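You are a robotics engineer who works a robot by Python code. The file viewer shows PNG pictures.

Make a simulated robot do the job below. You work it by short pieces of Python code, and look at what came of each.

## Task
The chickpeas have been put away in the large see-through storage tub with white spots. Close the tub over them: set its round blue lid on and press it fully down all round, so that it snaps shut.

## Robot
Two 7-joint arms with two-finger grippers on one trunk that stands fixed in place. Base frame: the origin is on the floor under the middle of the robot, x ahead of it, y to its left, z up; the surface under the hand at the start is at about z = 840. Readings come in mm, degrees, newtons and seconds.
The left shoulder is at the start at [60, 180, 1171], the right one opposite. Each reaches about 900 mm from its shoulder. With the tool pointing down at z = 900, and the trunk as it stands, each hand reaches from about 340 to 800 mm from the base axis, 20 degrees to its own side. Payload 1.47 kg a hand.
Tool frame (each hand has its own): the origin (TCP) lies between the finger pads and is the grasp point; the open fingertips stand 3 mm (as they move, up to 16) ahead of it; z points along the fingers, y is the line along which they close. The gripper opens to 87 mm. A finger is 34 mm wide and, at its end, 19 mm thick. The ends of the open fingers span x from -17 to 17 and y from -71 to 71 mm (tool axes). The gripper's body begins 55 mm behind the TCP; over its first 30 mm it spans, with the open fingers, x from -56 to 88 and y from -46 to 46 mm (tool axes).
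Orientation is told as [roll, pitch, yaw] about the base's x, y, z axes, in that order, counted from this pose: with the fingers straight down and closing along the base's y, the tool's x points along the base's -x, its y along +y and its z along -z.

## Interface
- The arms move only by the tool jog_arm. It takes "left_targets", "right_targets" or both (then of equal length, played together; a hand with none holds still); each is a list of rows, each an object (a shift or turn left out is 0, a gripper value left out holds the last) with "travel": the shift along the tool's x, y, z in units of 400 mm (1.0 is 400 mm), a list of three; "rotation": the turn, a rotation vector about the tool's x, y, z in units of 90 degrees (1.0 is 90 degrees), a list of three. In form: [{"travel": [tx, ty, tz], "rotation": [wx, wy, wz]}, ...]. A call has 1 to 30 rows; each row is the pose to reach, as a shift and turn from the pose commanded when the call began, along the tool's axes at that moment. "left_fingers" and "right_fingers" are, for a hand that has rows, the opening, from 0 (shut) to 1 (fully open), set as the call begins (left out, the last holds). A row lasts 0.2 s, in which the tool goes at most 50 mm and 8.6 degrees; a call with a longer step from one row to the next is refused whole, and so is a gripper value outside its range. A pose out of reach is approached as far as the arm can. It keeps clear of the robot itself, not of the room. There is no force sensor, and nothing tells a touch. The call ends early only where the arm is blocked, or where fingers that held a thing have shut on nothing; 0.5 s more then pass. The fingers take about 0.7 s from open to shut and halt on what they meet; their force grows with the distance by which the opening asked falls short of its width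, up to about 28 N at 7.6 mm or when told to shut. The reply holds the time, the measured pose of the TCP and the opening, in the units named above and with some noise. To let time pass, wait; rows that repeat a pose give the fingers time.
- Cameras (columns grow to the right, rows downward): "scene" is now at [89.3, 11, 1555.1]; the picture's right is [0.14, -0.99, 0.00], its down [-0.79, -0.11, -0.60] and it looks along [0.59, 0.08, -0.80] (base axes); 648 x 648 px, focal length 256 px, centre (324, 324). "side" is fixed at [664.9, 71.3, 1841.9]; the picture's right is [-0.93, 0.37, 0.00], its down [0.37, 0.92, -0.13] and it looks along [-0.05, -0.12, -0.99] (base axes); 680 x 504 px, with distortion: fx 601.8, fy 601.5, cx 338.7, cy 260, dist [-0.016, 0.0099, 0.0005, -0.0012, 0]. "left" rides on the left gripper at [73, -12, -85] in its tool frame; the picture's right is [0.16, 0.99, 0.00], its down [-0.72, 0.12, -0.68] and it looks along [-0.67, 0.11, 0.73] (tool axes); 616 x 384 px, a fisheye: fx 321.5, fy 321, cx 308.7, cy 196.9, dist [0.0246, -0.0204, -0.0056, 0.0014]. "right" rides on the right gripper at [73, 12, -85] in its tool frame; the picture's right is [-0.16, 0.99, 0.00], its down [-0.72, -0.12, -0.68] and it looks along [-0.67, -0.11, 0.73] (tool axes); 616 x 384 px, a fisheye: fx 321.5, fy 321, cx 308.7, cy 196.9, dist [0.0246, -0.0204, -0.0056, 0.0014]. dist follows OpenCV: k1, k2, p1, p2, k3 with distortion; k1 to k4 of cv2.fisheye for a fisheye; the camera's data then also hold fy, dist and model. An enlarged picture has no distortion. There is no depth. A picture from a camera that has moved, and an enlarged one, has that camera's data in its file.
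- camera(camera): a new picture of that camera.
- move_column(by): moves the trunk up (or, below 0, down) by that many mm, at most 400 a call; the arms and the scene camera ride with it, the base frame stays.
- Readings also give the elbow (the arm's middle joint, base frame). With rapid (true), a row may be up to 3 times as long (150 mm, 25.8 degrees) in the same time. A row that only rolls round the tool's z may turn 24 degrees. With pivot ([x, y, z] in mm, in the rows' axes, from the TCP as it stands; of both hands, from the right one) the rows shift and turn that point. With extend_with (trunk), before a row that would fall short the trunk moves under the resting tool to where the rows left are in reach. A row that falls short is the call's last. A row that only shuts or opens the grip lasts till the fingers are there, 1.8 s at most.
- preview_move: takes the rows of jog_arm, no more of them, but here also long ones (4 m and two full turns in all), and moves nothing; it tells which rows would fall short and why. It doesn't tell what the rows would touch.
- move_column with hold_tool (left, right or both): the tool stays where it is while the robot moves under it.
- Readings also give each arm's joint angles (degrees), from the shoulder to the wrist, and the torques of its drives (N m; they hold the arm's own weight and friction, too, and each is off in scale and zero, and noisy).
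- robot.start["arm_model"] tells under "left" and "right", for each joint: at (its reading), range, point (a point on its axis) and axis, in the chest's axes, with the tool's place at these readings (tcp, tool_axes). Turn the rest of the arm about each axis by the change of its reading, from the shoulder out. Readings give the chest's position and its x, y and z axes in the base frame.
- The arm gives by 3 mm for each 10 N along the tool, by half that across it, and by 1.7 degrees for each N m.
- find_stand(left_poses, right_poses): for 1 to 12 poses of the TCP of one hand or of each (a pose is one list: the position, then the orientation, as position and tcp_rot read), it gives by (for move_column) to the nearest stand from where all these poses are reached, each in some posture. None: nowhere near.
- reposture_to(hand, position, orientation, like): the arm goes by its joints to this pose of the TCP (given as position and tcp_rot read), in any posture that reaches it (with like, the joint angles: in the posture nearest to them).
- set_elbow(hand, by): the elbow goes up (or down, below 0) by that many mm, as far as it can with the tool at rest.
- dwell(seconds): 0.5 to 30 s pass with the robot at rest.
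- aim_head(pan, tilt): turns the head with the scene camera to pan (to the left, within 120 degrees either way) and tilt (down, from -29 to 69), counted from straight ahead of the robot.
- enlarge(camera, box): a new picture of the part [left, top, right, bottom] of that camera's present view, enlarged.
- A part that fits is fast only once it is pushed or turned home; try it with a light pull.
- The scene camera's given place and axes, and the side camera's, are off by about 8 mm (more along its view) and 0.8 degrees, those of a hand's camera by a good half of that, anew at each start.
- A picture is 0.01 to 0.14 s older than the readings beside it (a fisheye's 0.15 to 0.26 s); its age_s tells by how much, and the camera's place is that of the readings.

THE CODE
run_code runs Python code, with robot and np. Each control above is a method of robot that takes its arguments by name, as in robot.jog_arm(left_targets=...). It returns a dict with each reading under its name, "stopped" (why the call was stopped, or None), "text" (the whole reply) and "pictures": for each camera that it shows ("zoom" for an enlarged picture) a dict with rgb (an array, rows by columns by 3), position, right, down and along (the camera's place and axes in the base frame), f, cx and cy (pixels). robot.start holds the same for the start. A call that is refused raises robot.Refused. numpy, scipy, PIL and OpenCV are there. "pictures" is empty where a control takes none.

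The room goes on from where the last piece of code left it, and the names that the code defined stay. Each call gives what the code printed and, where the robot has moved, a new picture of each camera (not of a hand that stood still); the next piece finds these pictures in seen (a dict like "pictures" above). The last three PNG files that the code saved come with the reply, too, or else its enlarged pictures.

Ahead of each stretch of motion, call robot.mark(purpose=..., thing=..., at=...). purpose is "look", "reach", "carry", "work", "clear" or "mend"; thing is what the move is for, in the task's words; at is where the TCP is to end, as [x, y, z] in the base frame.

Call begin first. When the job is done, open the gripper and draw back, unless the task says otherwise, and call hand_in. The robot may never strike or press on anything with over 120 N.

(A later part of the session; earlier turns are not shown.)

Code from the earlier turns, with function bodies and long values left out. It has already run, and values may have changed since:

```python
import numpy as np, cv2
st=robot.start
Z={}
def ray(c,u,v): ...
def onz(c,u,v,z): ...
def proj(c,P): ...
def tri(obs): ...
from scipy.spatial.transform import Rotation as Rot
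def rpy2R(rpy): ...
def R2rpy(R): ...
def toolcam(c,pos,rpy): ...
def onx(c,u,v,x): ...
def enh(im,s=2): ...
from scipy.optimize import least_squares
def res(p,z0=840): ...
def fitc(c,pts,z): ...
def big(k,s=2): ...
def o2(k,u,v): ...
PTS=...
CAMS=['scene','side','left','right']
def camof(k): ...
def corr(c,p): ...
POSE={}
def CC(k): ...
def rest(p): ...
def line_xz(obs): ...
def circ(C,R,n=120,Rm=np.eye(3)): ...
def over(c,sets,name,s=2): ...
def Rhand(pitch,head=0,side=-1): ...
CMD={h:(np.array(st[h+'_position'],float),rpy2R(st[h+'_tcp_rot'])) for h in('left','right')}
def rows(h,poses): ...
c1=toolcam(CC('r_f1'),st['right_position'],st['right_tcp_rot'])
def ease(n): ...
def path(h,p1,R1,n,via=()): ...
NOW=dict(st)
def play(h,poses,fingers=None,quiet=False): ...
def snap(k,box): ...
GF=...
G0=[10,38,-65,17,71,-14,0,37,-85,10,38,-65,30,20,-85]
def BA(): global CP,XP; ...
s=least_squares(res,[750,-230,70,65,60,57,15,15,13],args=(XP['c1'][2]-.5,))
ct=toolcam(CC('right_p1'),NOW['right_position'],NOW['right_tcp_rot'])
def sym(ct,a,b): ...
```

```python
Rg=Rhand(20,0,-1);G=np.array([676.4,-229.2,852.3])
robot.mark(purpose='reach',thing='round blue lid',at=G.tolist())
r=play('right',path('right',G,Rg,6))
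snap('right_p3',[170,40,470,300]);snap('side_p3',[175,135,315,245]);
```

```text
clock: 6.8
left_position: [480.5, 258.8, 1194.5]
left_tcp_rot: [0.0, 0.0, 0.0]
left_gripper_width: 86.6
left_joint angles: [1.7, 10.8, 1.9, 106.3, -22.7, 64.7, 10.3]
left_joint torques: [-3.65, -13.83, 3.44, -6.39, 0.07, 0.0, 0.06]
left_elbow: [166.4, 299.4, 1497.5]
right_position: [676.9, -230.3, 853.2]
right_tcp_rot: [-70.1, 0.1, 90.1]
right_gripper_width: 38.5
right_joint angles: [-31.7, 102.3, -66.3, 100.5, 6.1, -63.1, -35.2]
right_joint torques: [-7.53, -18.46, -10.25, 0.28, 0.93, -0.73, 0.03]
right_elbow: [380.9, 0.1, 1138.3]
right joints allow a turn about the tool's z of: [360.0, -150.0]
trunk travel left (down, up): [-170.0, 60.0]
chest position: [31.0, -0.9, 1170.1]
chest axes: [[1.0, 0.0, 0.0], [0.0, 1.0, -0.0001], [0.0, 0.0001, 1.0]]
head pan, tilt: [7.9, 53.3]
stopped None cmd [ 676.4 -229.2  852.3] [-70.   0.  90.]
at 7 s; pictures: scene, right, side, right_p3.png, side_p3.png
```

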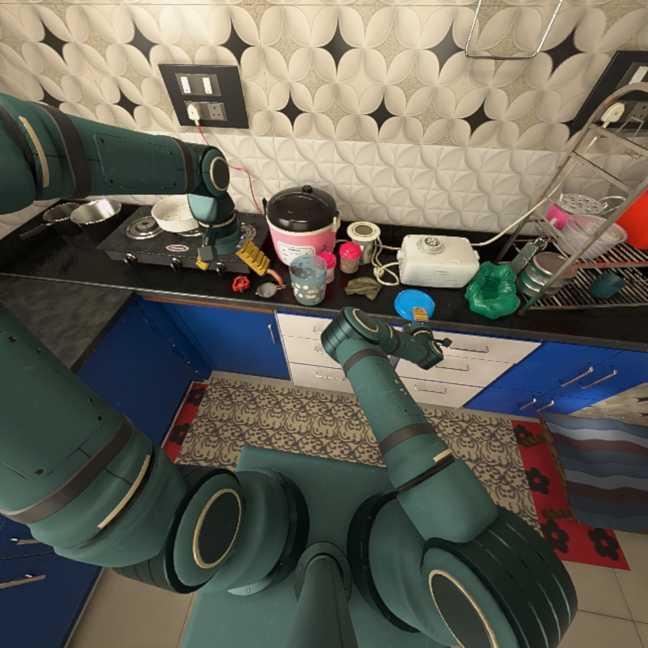

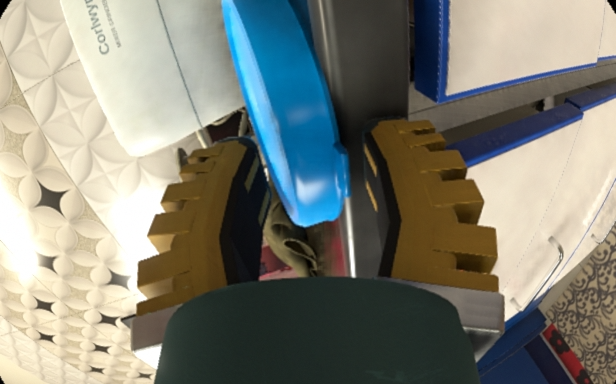

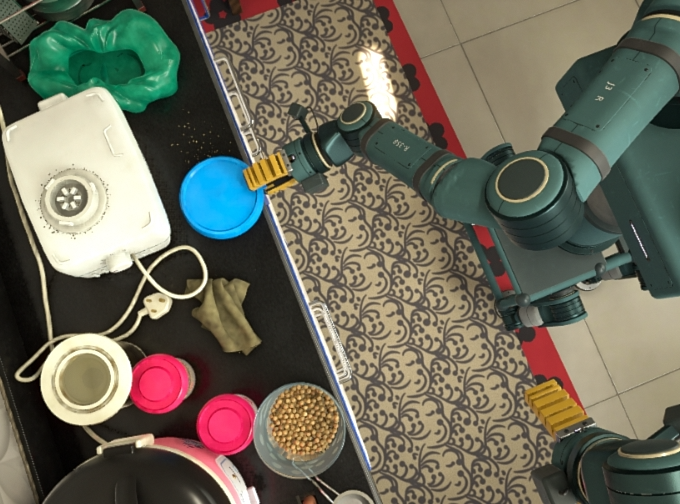

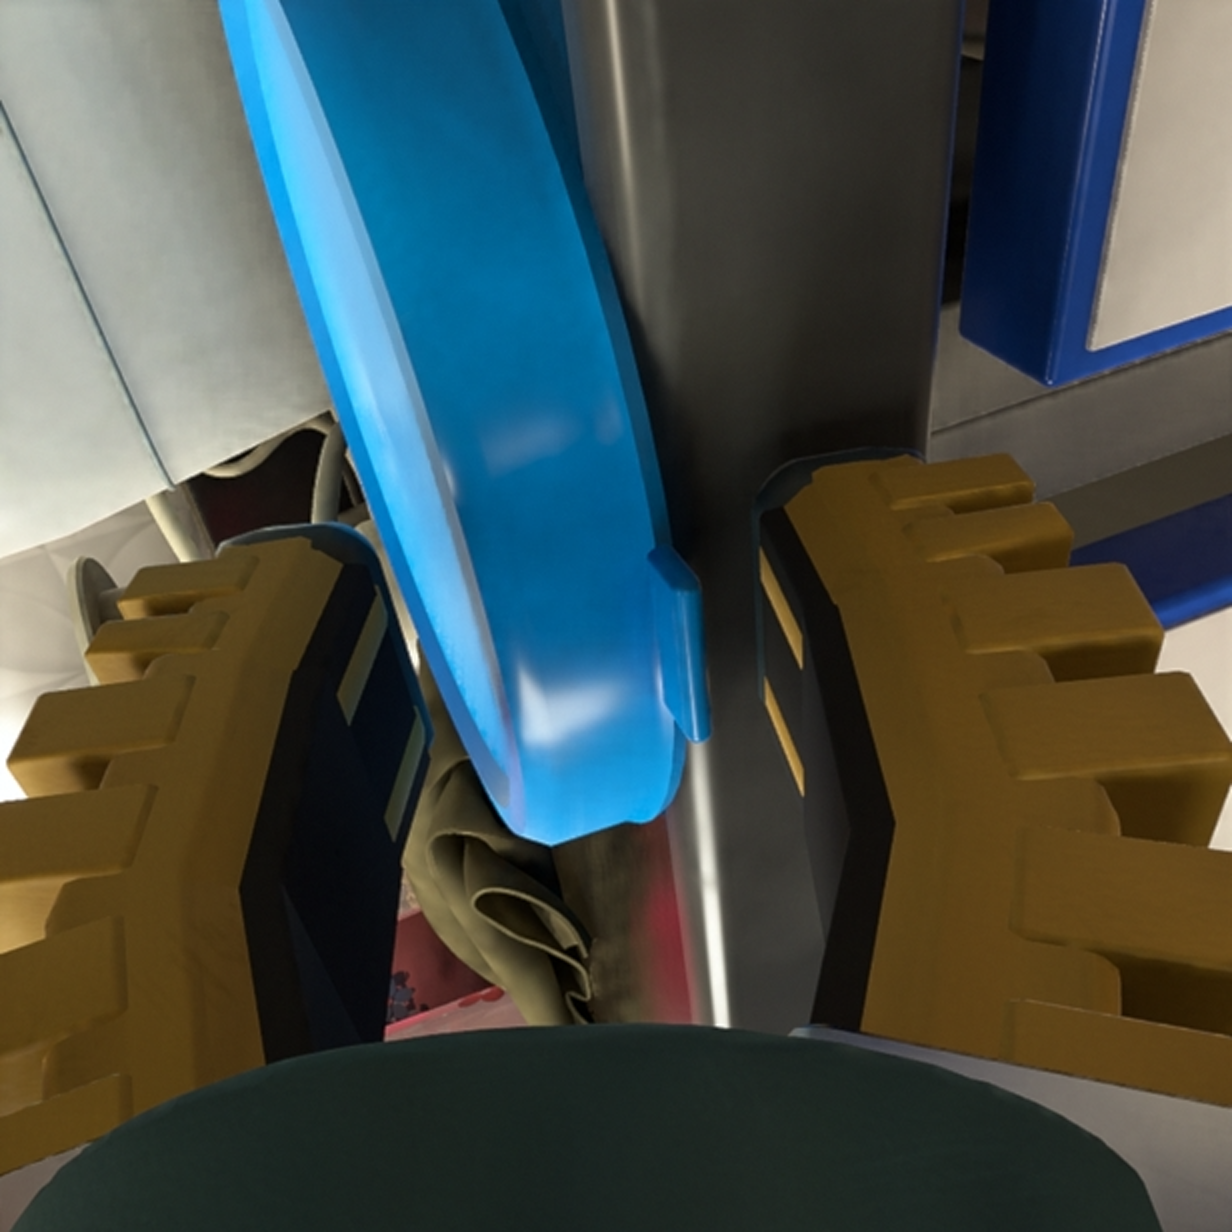

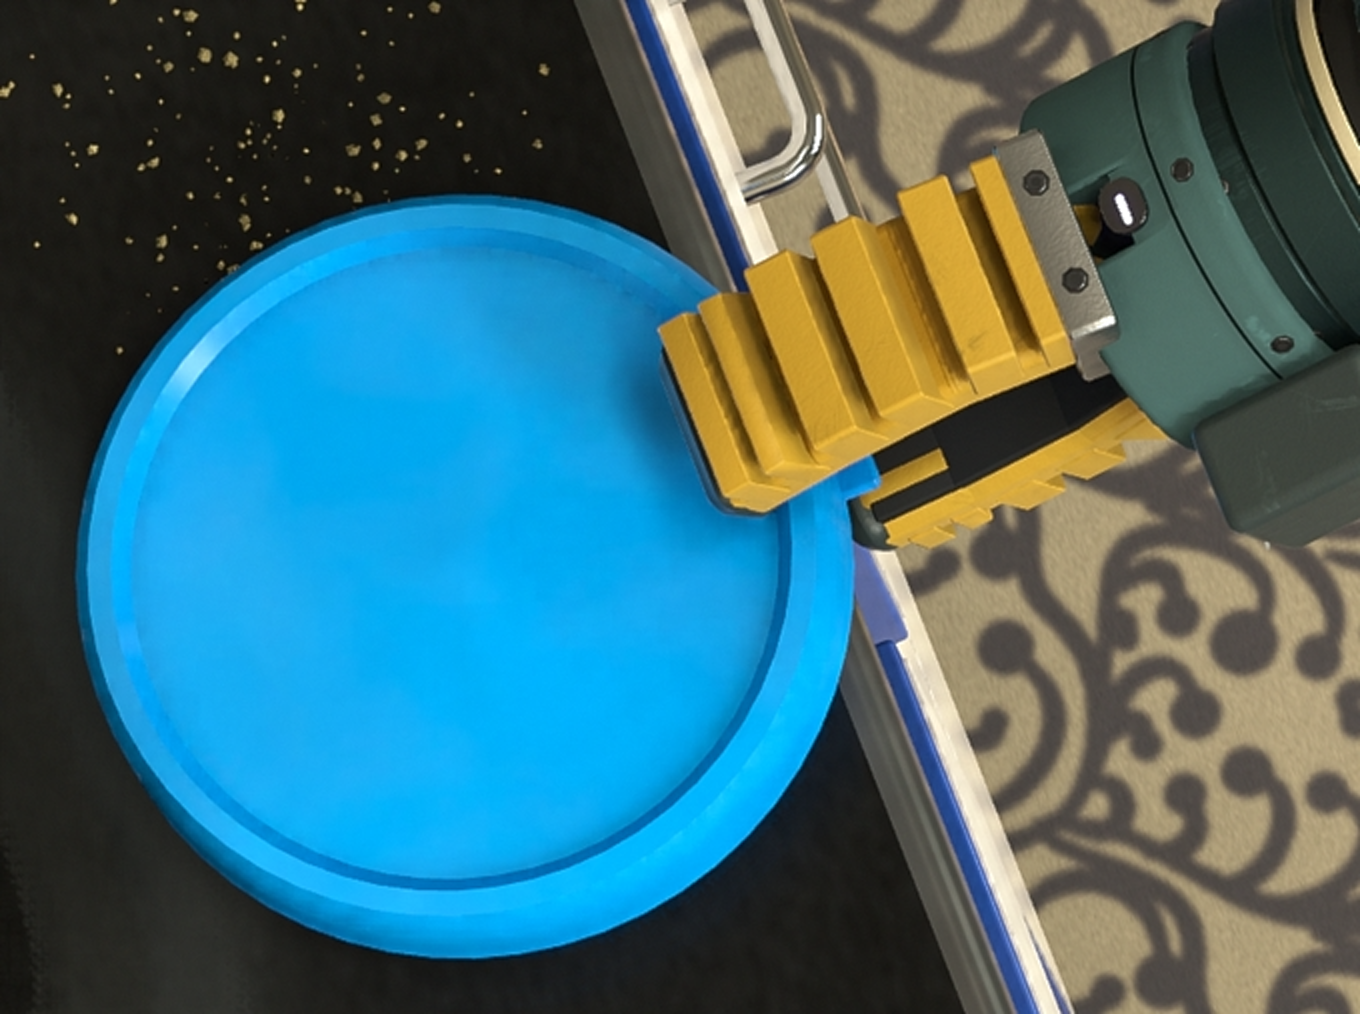

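```python
r=play('right',[CMD['right']],fingers=0.0)
snap('right_p4',[170,40,470,300]);snap('side_p4',[175,135,315,245]);snap('left_p4',[5,70,115,190]);
```

```text
clock: 7.5
left_position: [480.1, 258.8, 1194.5]
left_tcp_rot: [0.0, 0.0, 0.0]
left_gripper_width: 86.6
left_joint angles: [1.7, 10.8, 1.9, 106.3, -22.7, 64.7, 10.3]
left_joint torques: [-3.98, -14.13, 2.9, -6.78, 0.04, 0.06, 0.06]
left_elbow: [166.4, 299.4, 1497.5]
right_position: [675.9, -230.2, 853.6]
right_tcp_rot: [-70.2, 0.1, 90.1]
right_gripper_width: 3.9
right_joint angles: [-31.9, 102.1, -66.3, 100.8, 6.1, -63.3, -35.2]
right_joint torques: [-7.04, -17.31, -9.06, -0.15, 0.52, -0.4, 0.02]
right_elbow: [378.7, -2.4, 1140.6]
right joints allow a turn about the tool's z of: [360.0, -150.0]
trunk travel left (down, up): [-170.0, 60.0]
chest position: [30.6, -0.9, 1170.1]
chest axes: [[1.0, 0.0, 0.0003], [0.0, 1.0, -0.0001], [-0.0003, 0.0001, 1.0]]
head pan, tilt: [7.9, 53.3]
stopped None cmd [ 676.4 -229.2  852.3] [-70.   0.  90.]
at 8 s; pictures: scene, right, side, right_p4.png, side_p4.png, left_p4.png
```

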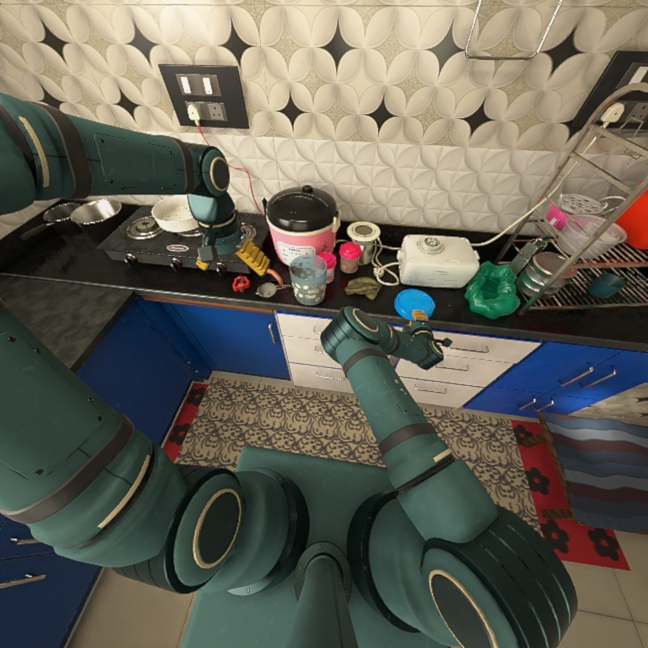

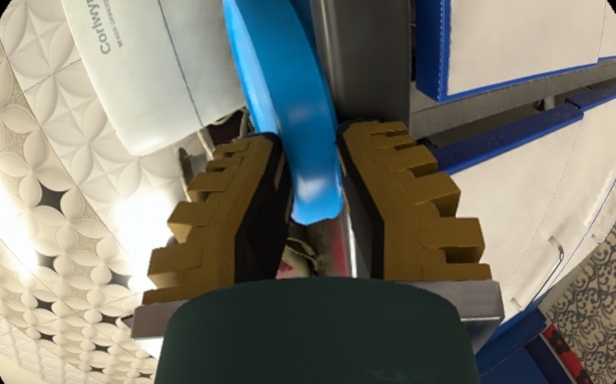

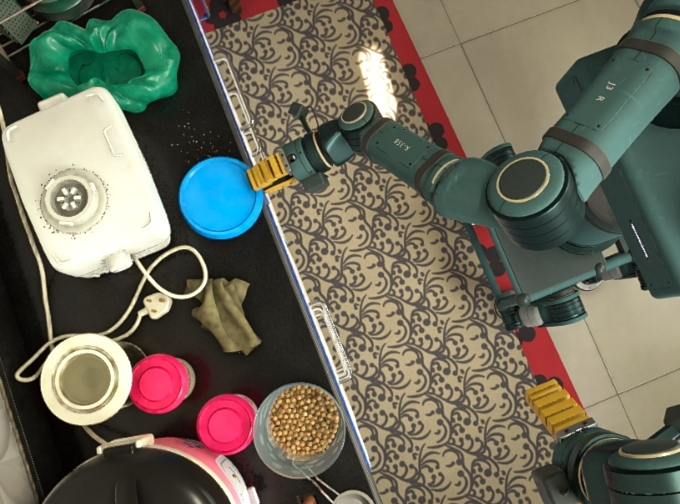

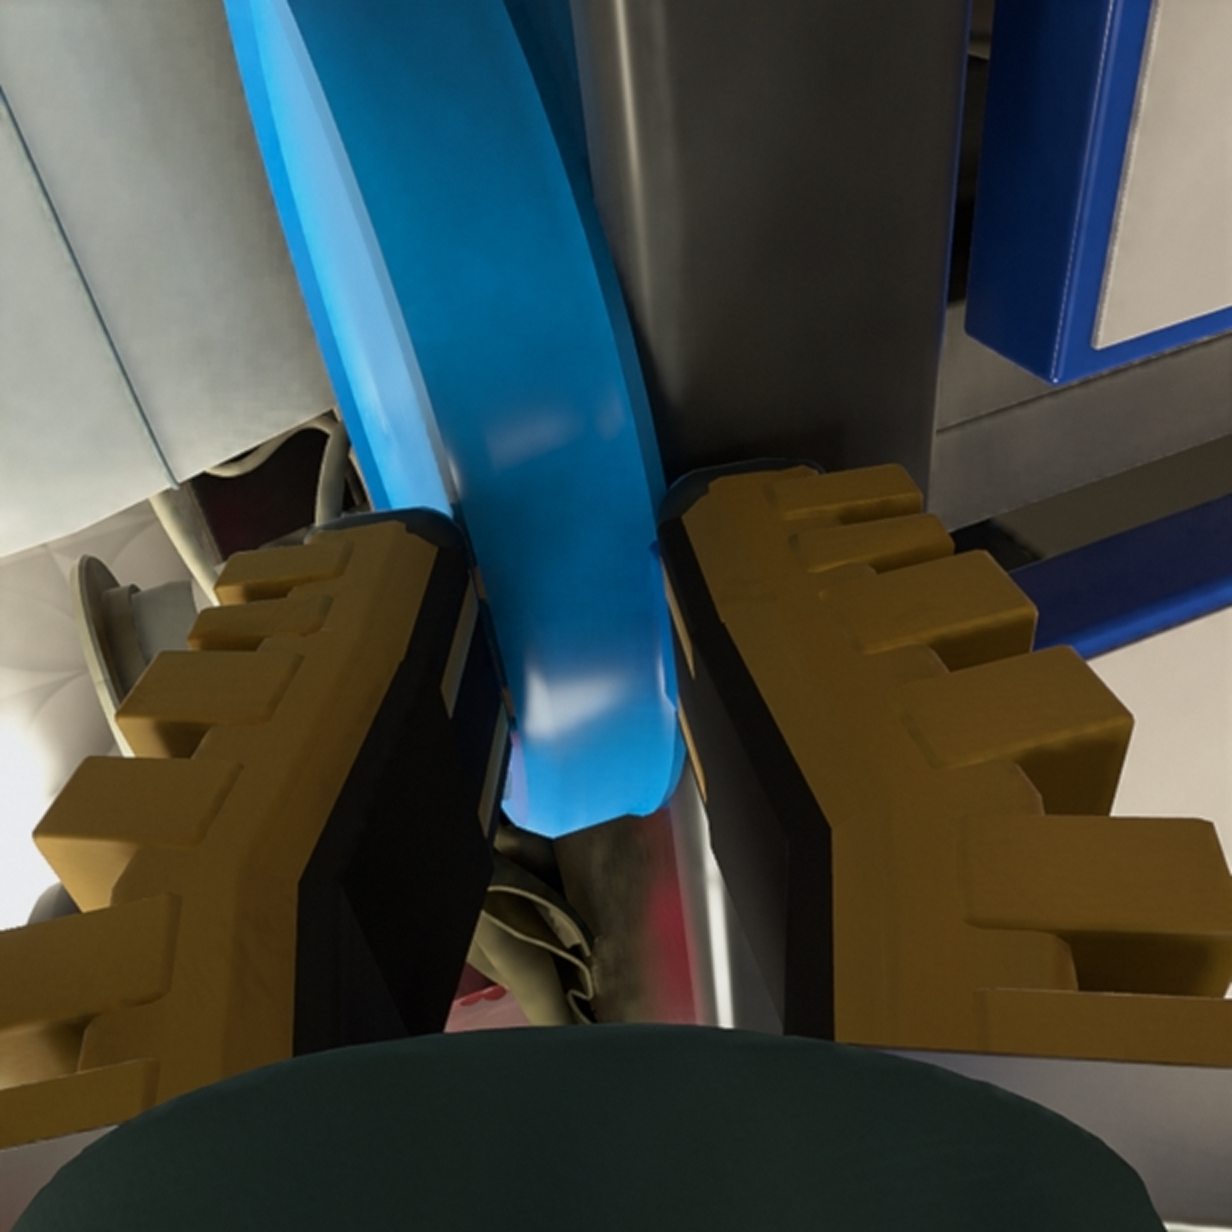

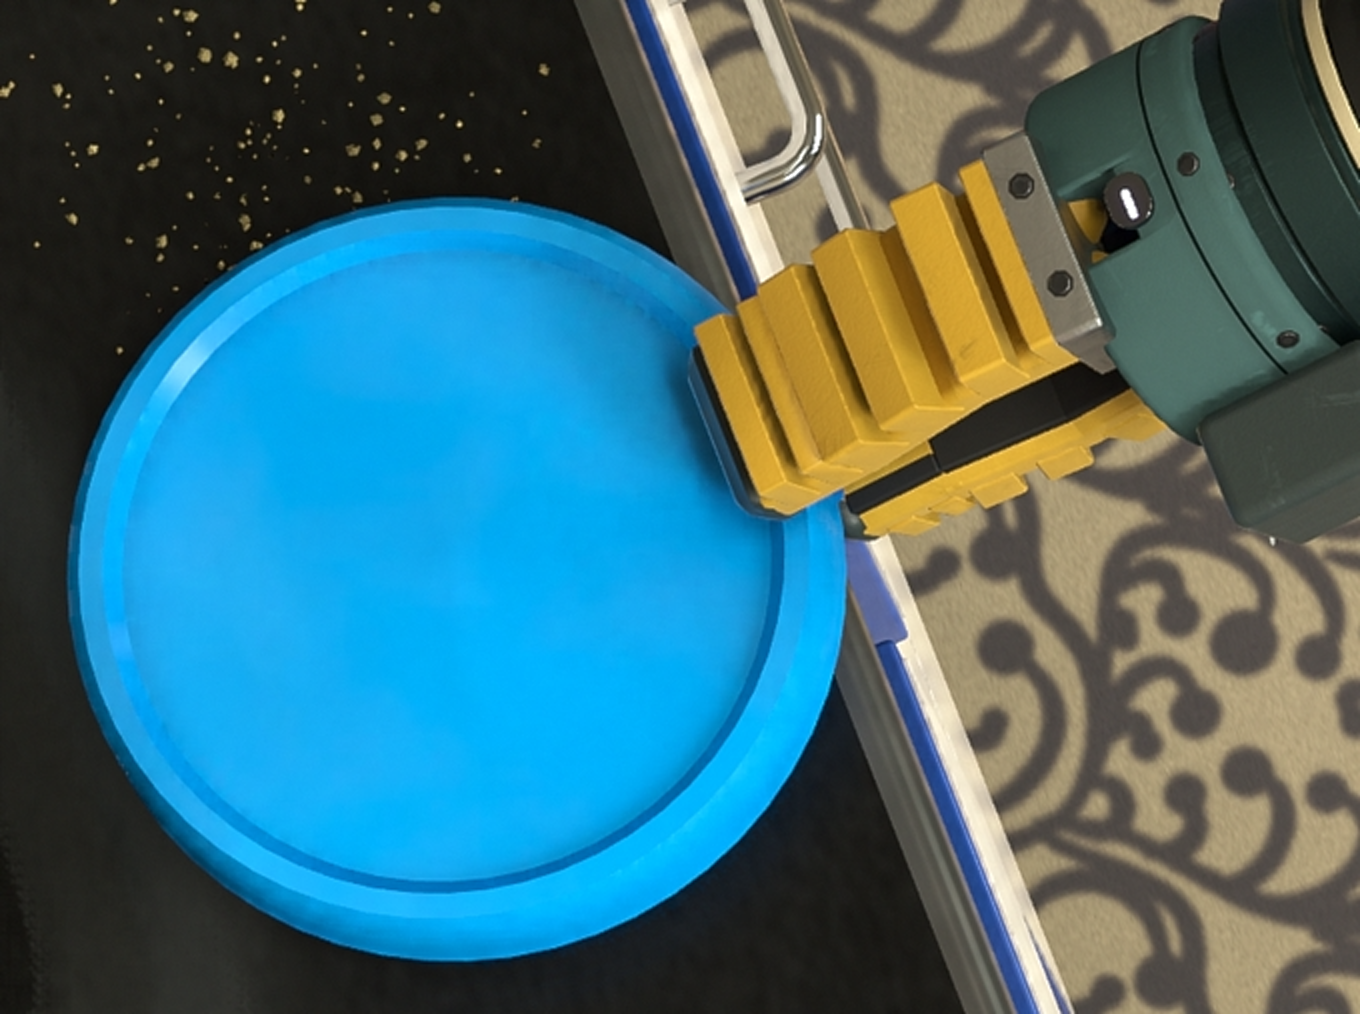

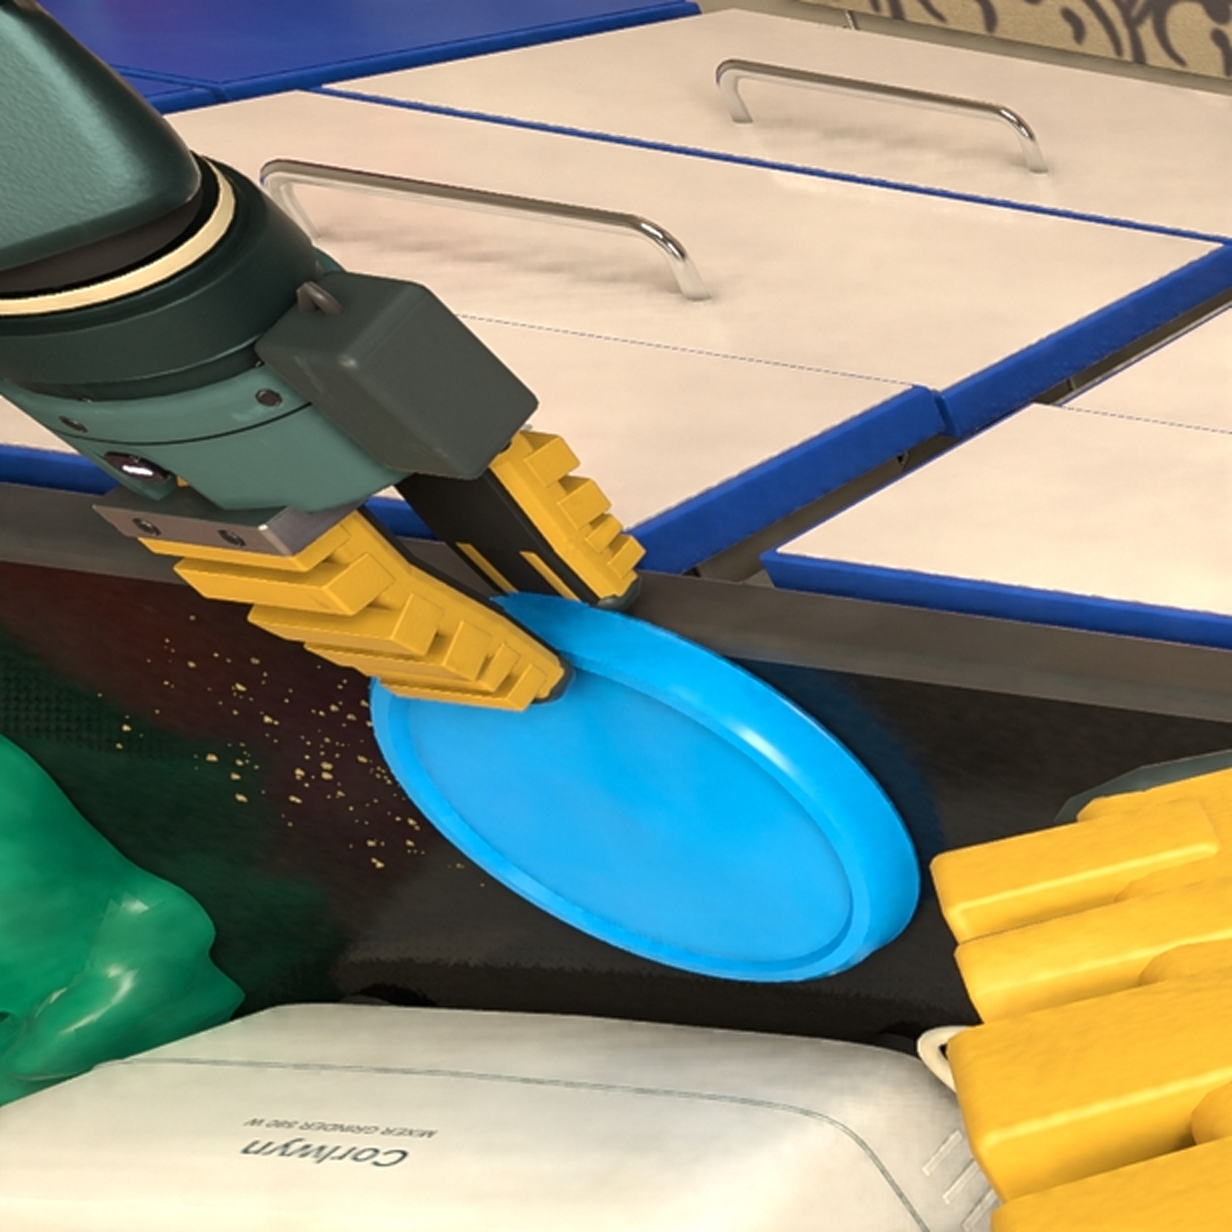

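```python
robot.mark(purpose='carry',thing='round blue lid',at=[678,140,985])
r=play('right',path('right',G+[0,0,30],Rg,4))
snap('right_p5',[170,40,470,300]);snap('side_p5',[175,135,315,245]);snap('left_p5',[0,70,110,190]);
```

```text
clock: 8.6
left_position: [480.9, 258.5, 1194.3]
left_tcp_rot: [0.0, 0.0, 0.0]
left_gripper_width: 86.6
left_joint angles: [1.7, 10.8, 1.9, 106.3, -22.7, 64.7, 10.3]
left_joint torques: [-4.0, -14.12, 3.12, -7.01, 0.05, 0.04, 0.05]
left_elbow: [166.4, 299.4, 1497.5]
right_position: [676.9, -232.4, 881.9]
right_tcp_rot: [-70.0, 0.1, 90.1]
right_gripper_width: 0.0
right_joint angles: [-33.5, 99.0, -67.5, 103.7, 3.0, -63.4, -34.0]
right_joint torques: [-7.28, -18.19, -10.28, -0.25, 0.85, -0.72, 0.04]
right_elbow: [380.1, 4.9, 1160.5]
right joints allow a turn about the tool's z of: [360.0, -160.0]
trunk travel left (down, up): [-170.0, 60.0]
chest position: [29.6, 0.7, 1169.3]
chest axes: [[1.0, 0.0, -0.0004], [0.0, 1.0, 0.0001], [0.0004, -0.0001, 1.0]]
head pan, tilt: [7.9, 53.3]
stopped None cmd [ 676.4 -229.2  882.3] [-70.   0.  90.]
at 9 s; pictures: scene, right, side, right_p5.png, side_p5.png, left_p5.png
```

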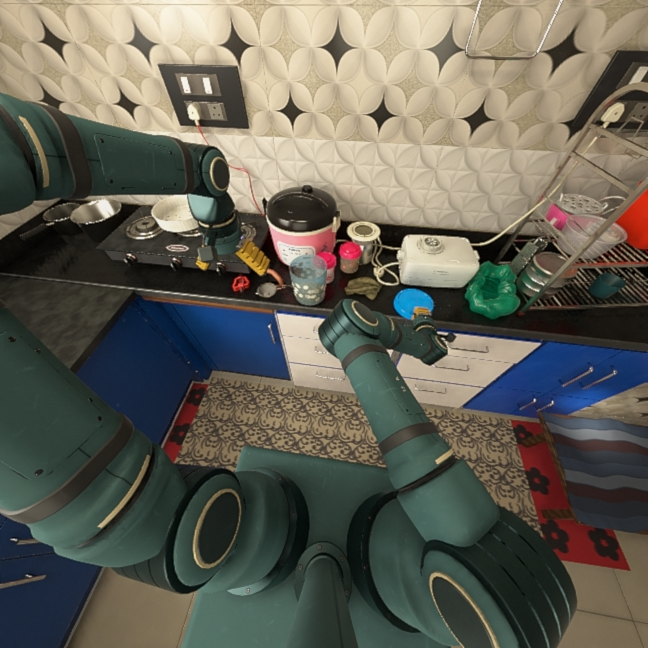

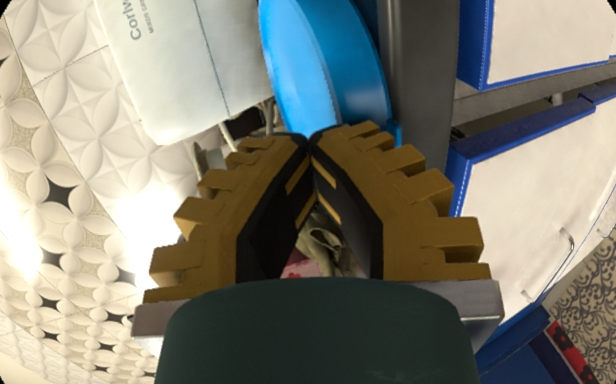

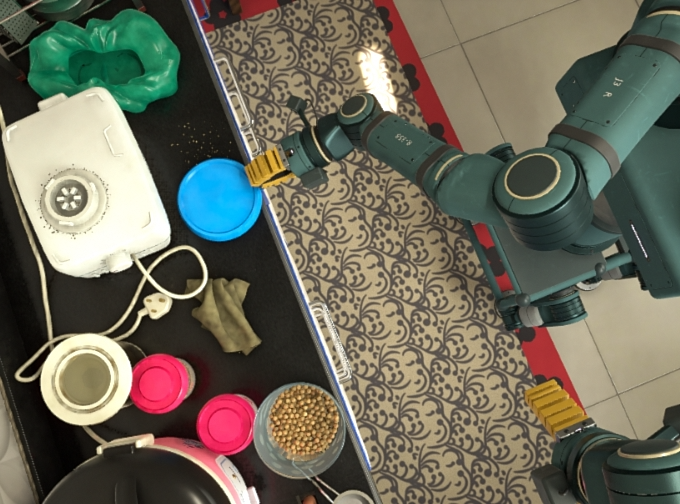

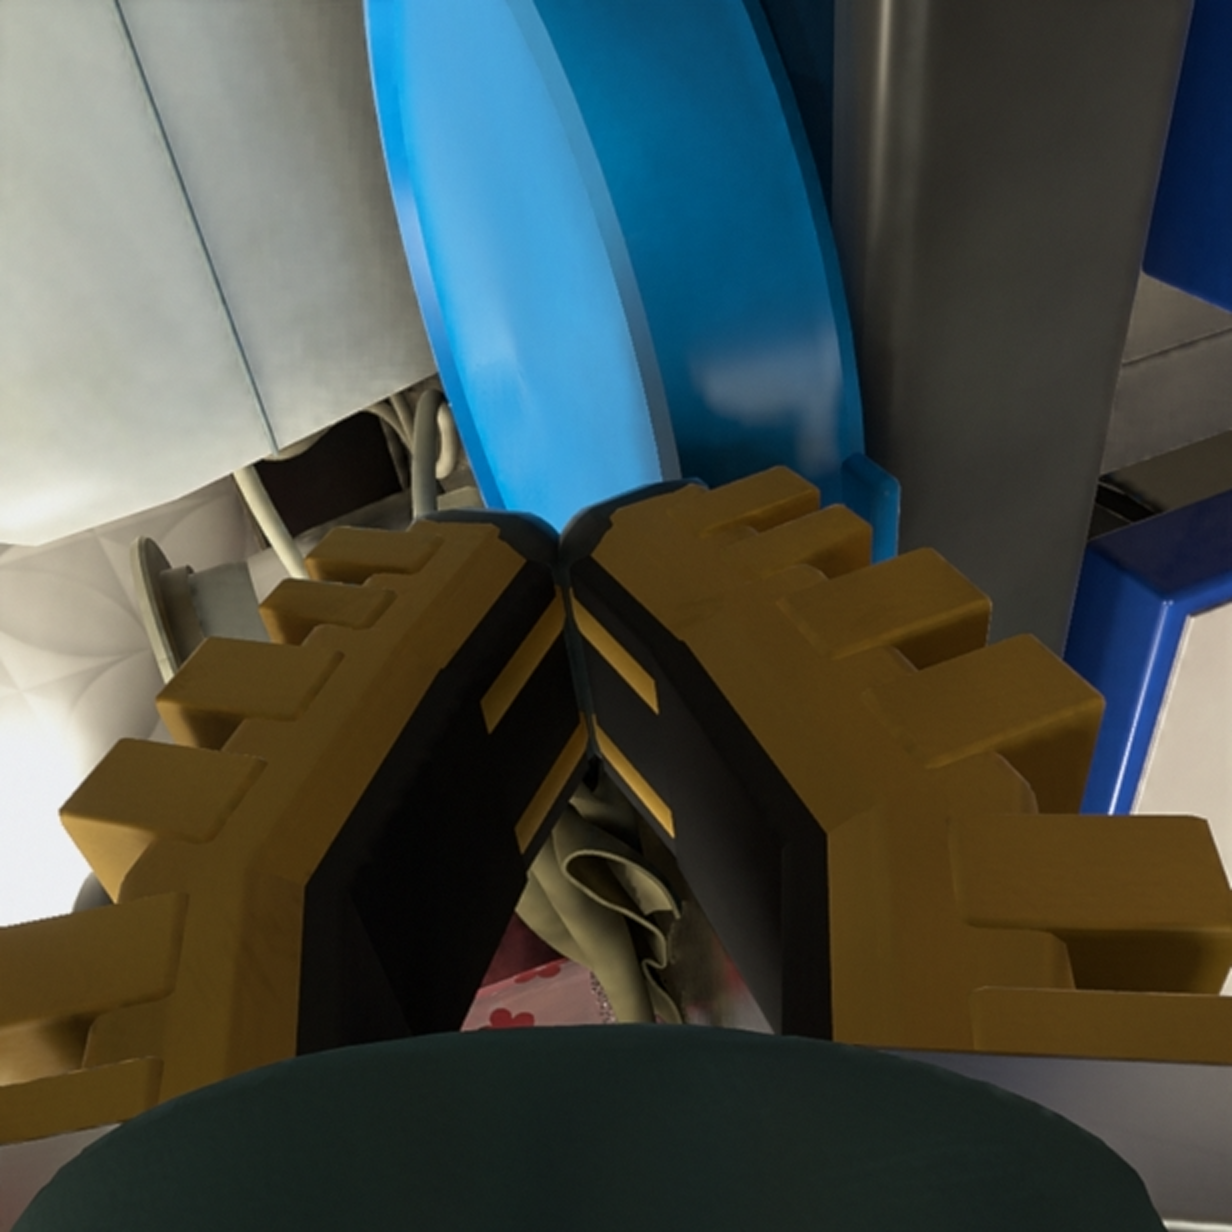

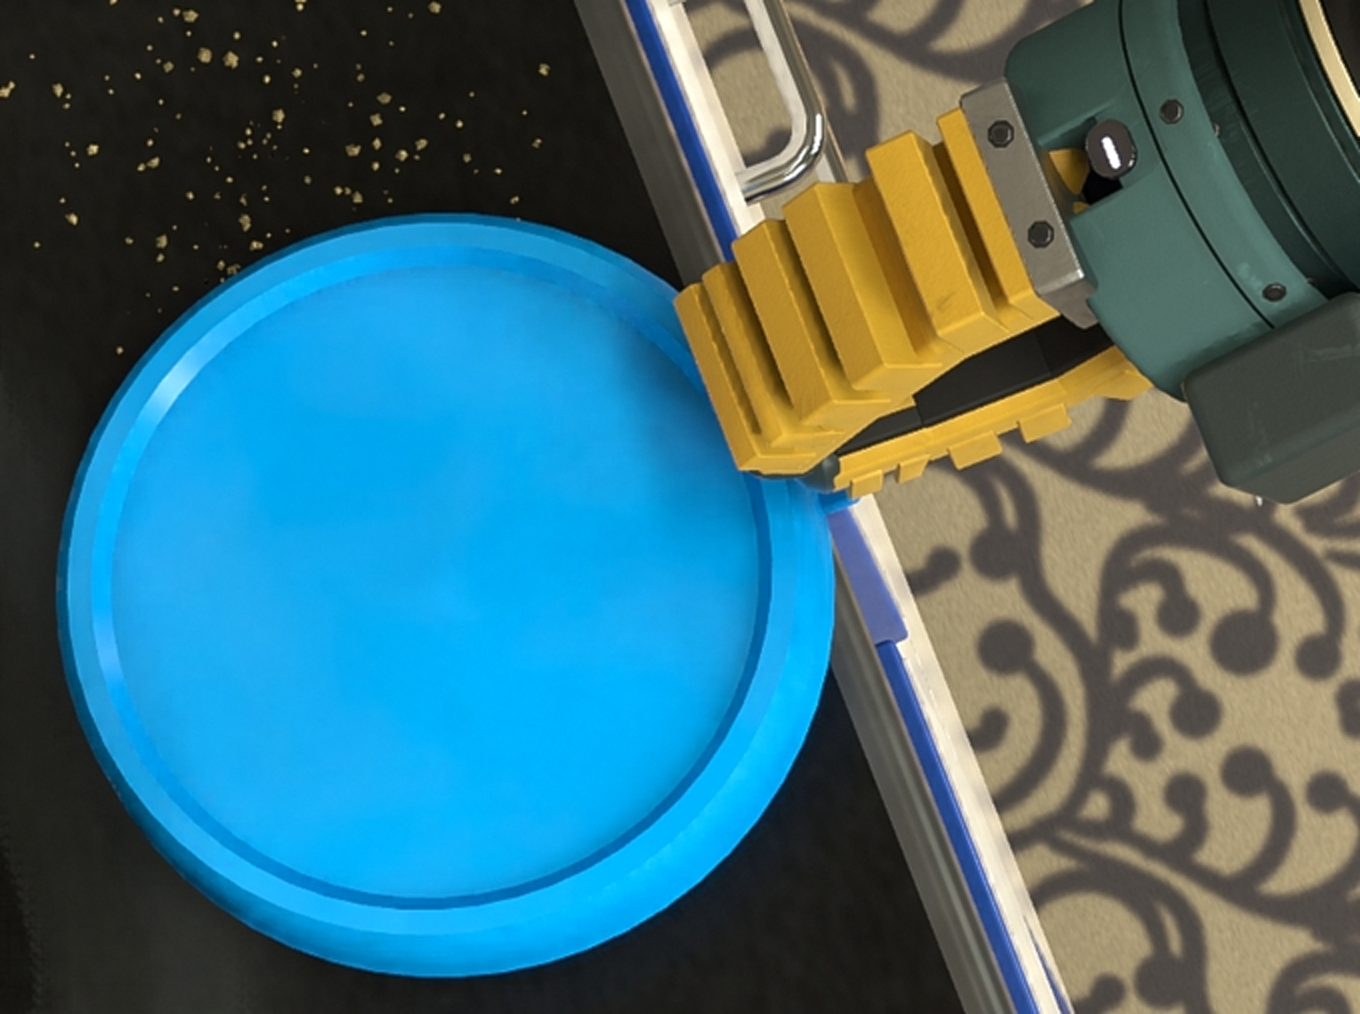

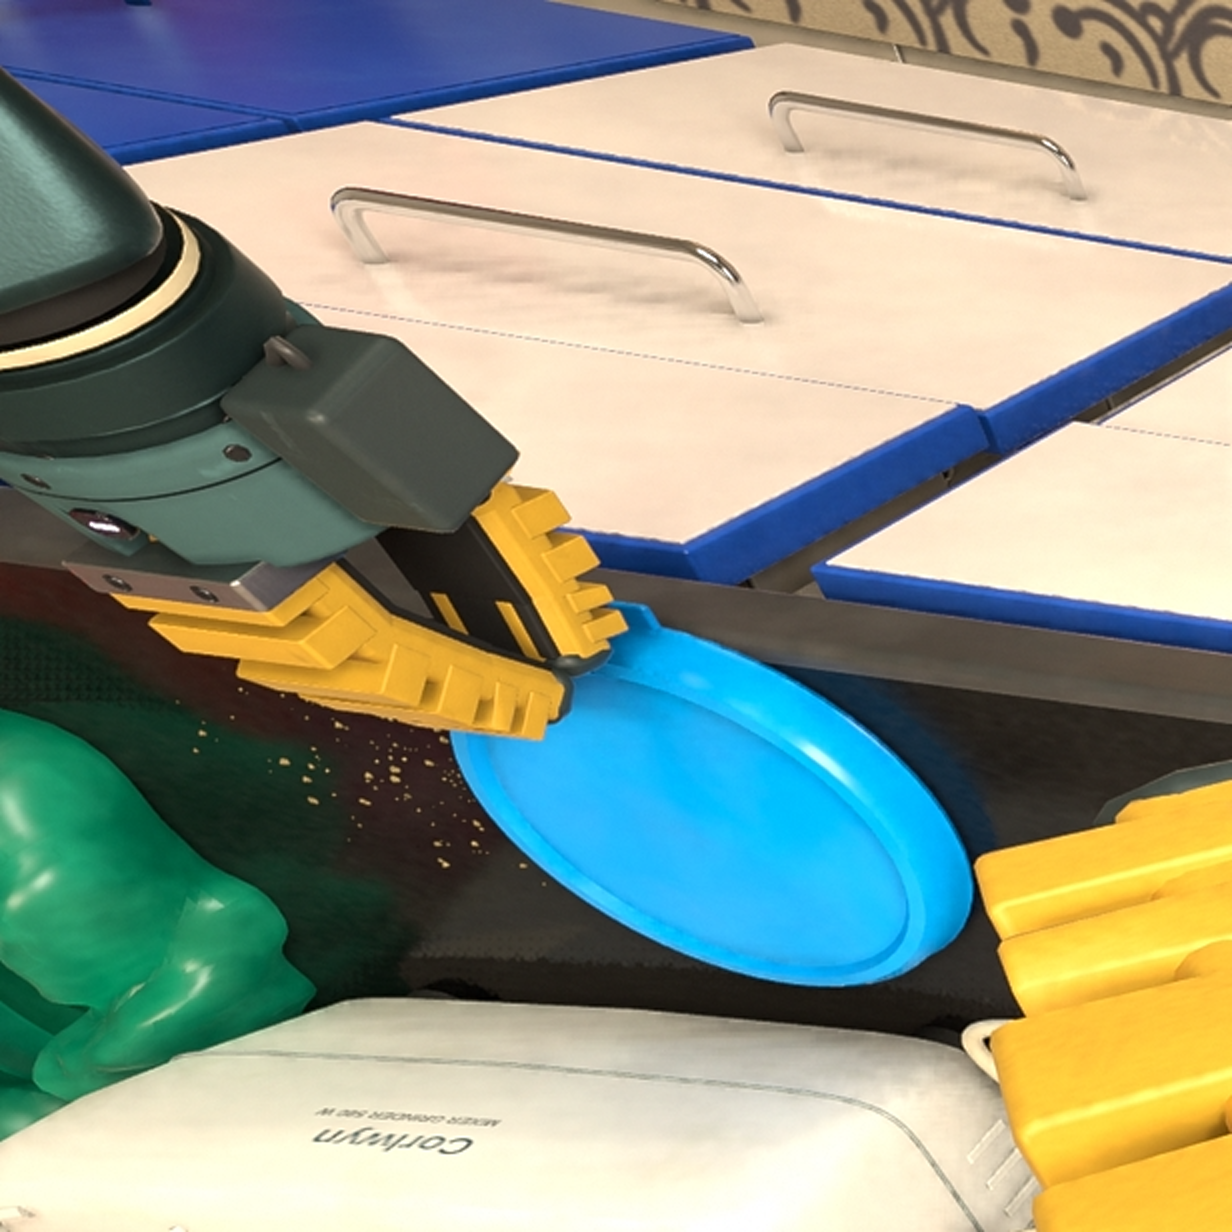

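```python
def T(k,h='right'): return toolcam(CC(k),POSE[k][h+'_position'],POSE[k][h+'_tcp_rot'])
def W(k,p,h='right'): return np.array(POSE[k][h+'_position'])+rpy2R(POSE[k][h+'_tcp_rot'])@(np.array(p)*[0,1,1])
for k,L in {'right_p4':[('low front',(661,556),(679,712)),('low back',(692,652),(706,803)),('up front',(474,583),(505,728)),('up back',(442,690),(485,838))],
 'right_p5':[('low front',(573,597),(597,752)),('low back',(656,680),(675,838)),('up front',(558,597),(586,748)),('up back',(482,705),(522,853))]}.items():
    for nm,a,b in L:
        p,e=sym(T(k),a,b);print(k,nm,p,e,W(k,p))
def bluemask(rgb):
    h=cv2.cvtColor(rgb,cv2.COLOR_RGB2HSV)
    m=((h[...,0]>=94)&(h[...,0]<=106)&(h[...,1]>120)&(h[...,2]>70)).astype(np.uint8)
    m=cv2.morphologyEx(m,cv2.MORPH_OPEN,np.ones((3,3),np.uint8))
    n,l,s_,_=cv2.connectedComponentsWithStats(m);return (l==1+np.argmax(s_[1:,4])).astype(np.uint8)
def contour(rgb,step=4):
    m=bluemask(rgb);cs,_=cv2.findContours(m,cv2.RETR_EXTERNAL,cv2.CHAIN_APPROX_NONE);c=max(cs,key=len)[:,0].astype(float)
    H,Wd=m.shape;c=c[(c[:,0]>1)&(c[:,1]>1)&(c[:,0]<Wd-2)&(c[:,1]<H-2)];return c[::step]+0.5
PROF=[(71,0),(71,1.8),(69.5,5),(68,16),(66.1,18.4)]
from scipy.spatial import ConvexHull
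def sil(c,C,Rm,prof):
    P=np.vstack([circ(np.array(C)+Rm@[0,0,z],r,72,Rm) for r,z in prof]);uv=proj(c,P)
    return ConvexHull(uv).equations
def lidfit(keys,p0,tilt=True,prof=None):
    cs=[(CC(k),contour(Z[k]['rgb'])) for k in keys]
    def f(p):
        Rm=Rot.from_rotvec([p[3],p[4],0],degrees=True).as_matrix();r=[]
        for c,pts in cs:
            eq=sil(c,p[:3],Rm,PROF);d=(pts@eq[:,:2].T+eq[:,2]).max(1)+0.5
            r.append(d*np.linalg.norm(p[:3]-c['position'])/c['f'])
        if not tilt: r.append((p[2:]-p0[2:]).repeat(300))
        return np.concatenate(r)
    p0=np.array(p0,float)
    s=least_squares(f,p0,loss='soft_l1',f_scale=1.,diff_step=None);s=least_squares(f,s.x,loss='cauchy',f_scale=.3)
    return s.x,np.median(abs(s.fun)).round(2),np.median(s.fun).round(2)
print(lidfit(['side_lid2','scene_lid','right_lid2','left_lid'],[751.5,-230,839,0,0]))
print(lidfit(['side_p3','right_p3'],[751.5,-230,839,0,0]))
print(lidfit(['side_p4','left_p4','right_p4'],[751.5,-230,839,0,0]))
print(lidfit(['side_p5','left_p5','right_p5'],[755,-230,839,0,0]))
print(lidfit(['side_p5','left_p5'],[755,-230,839,0,0]))
over(CC('right_p2'),[circ([751.5,-230.2,838.7+z],r,240) for r,z in PROF],'o1')
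```

```text
right_p4 low front [10.3  9.   5.8] [ 0.3 -0.  -0.3  0. ] [ 678.3 -230.2  843.2]
right_p4 low back [ 9.7 10.8 -8.7] [ 0. -0. -0.  0.] [ 664.1 -230.2  846.4]
right_p4 up front [ 9.8 -9.9  5.8] [-1.2  0.3  1.4 -0.3] [ 684.7 -230.2  861. ]
right_p4 up back [  9.9 -11.6 -10.2] [-0.2  0.1  0.2 -0.1] [ 670.2 -230.2  868. ]
right_p5 low front [10.4  1.5  2.8] [-0.9  0.2  1.  -0.2] [ 679.  -232.4  879.5]
right_p5 low back [ 10.4   8.9 -10.8] [-0.1  0.   0.2 -0. ] [ 663.7 -232.4  877.2]
right_p5 up front [10.2  0.2  3.4] [-0.1  0.   0.2 -0. ] [ 680.  -232.4  880.6]
right_p5 up back [ 10.   -6.5 -11.1] [ 0.1 -0.  -0.1  0. ] [ 668.7 -232.4  891.8]
(array([ 750.8, -230.3,  840. ,   -0.4,   -0.4]), np.float64(0.29), np.float64(0.01))
(array([ 750.5, -230.3,  840.5,   -0.1,   -0.6]), np.float64(0.41), np.float64(-0.01))
(array([ 752. , -230.3,  840.7,   -1.1,   -0.5]), np.float64(0.58), np.float64(-0.14))
(array([ 754.7, -227.4,  843.7,   -2.5,   -1.3]), np.float64(0.69), np.float64(-0.48))
(array([ 755.3, -228.2,  840.8,   -0.6,   -1.3]), np.float64(0.25), np.float64(-0.0))
at 9 s; pictures: o1.png
```

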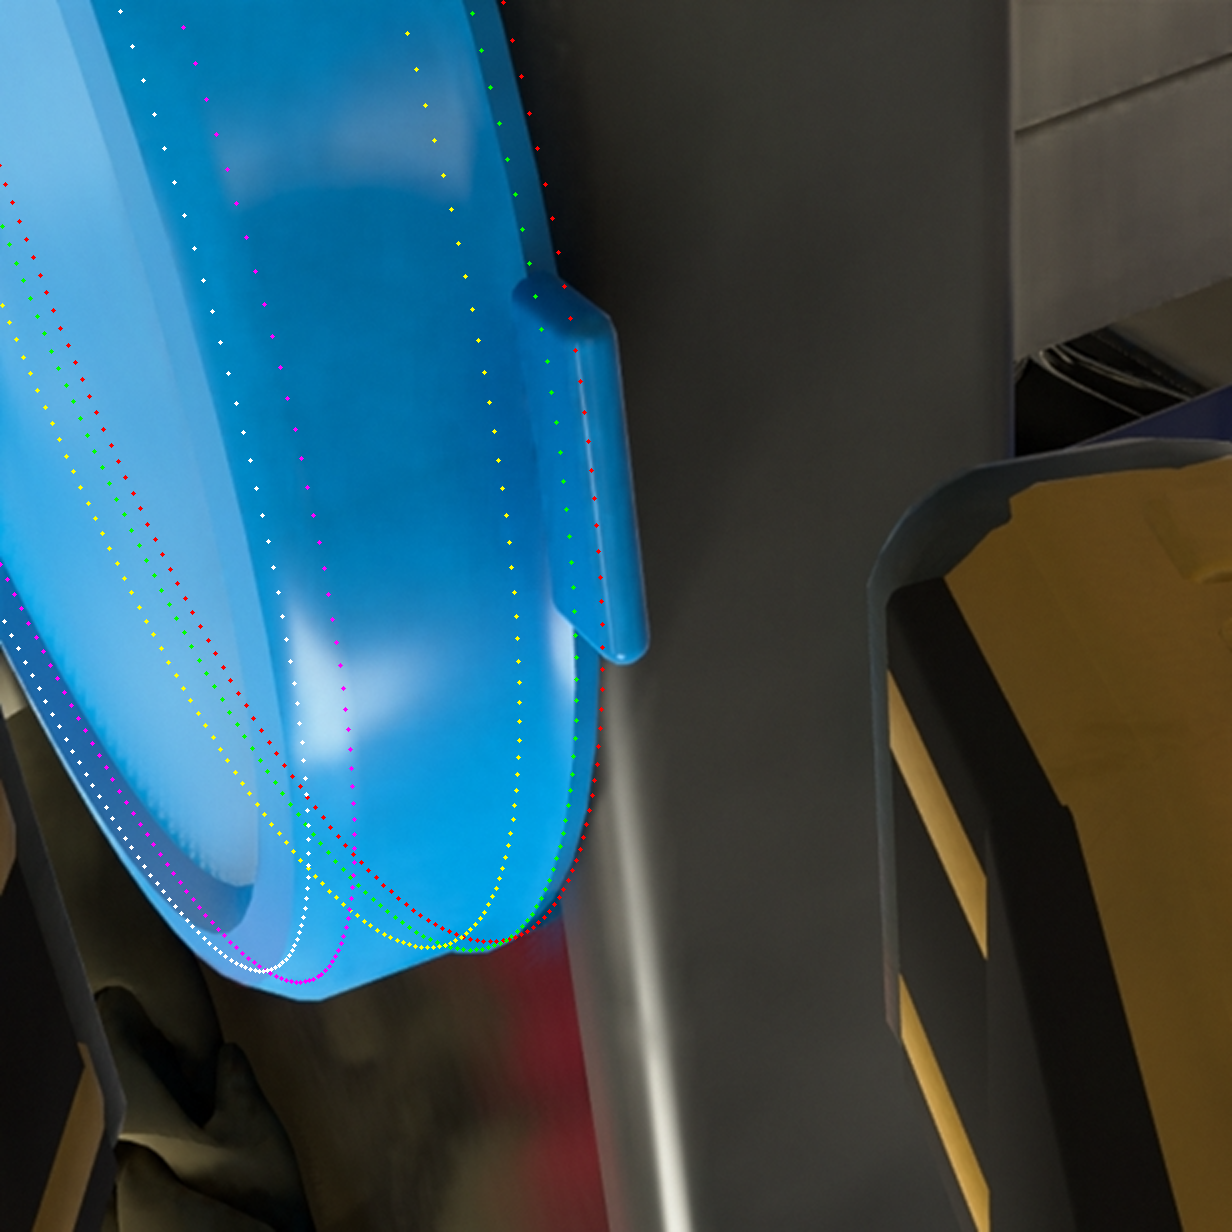

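```python
Rd=Rhand(45,0,-1);D0=np.array([686.5,-226.5,844.5])
ps=path('right',D0,Rd,7,via=[[682,-227,872]])
print(robot.preview_move(right_targets=rows('right',ps))['text'])
robot.mark(purpose='mend',thing='round blue lid',at=(D0+[-19,0,0]).tolist())
r=play('right',ps,fingers=0.55)
snap('right_p6',[150,30,480,300]);snap('side_p6',[175,135,315,245]);snap('left_p6',[0,70,110,190]);
```

```text
every row is in reach
clock: 10.3
left_position: [480.9, 259.2, 1194.5]
left_tcp_rot: [0.0, -0.1, 0.0]
left_gripper_width: 86.6
left_joint angles: [1.7, 10.8, 1.9, 106.4, -22.7, 64.7, 10.3]
left_joint torques: [-3.77, -13.28, 3.23, -6.39, -0.01, -0.08, 0.09]
left_elbow: [166.4, 299.4, 1497.5]
right_position: [686.6, -227.1, 849.5]
right_tcp_rot: [-45.6, -0.1, 90.1]
right_gripper_width: 50.2
right_joint angles: [-30.1, 90.2, -64.9, 95.5, -31.7, -42.5, -20.0]
right_joint torques: [-6.24, -16.26, -6.98, -1.33, 0.1, 0.02, 0.03]
right_elbow: [390.9, -29.2, 1210.1]
right joints allow a turn about the tool's z of: [360.0, -180.0]
trunk travel left (down, up): [-170.0, 60.0]
chest position: [29.9, -0.2, 1170.4]
chest axes: [[1.0, 0.0, 0.0007], [0.0, 1.0, 0.0], [-0.0007, 0.0, 1.0]]
head pan, tilt: [7.9, 53.3]
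stopped None cmd [ 686.5 -226.5  844.5] [-45.   0.  90.]
at 10 s; pictures: scene, right, side, right_p6.png, side_p6.png, left_p6.png
```

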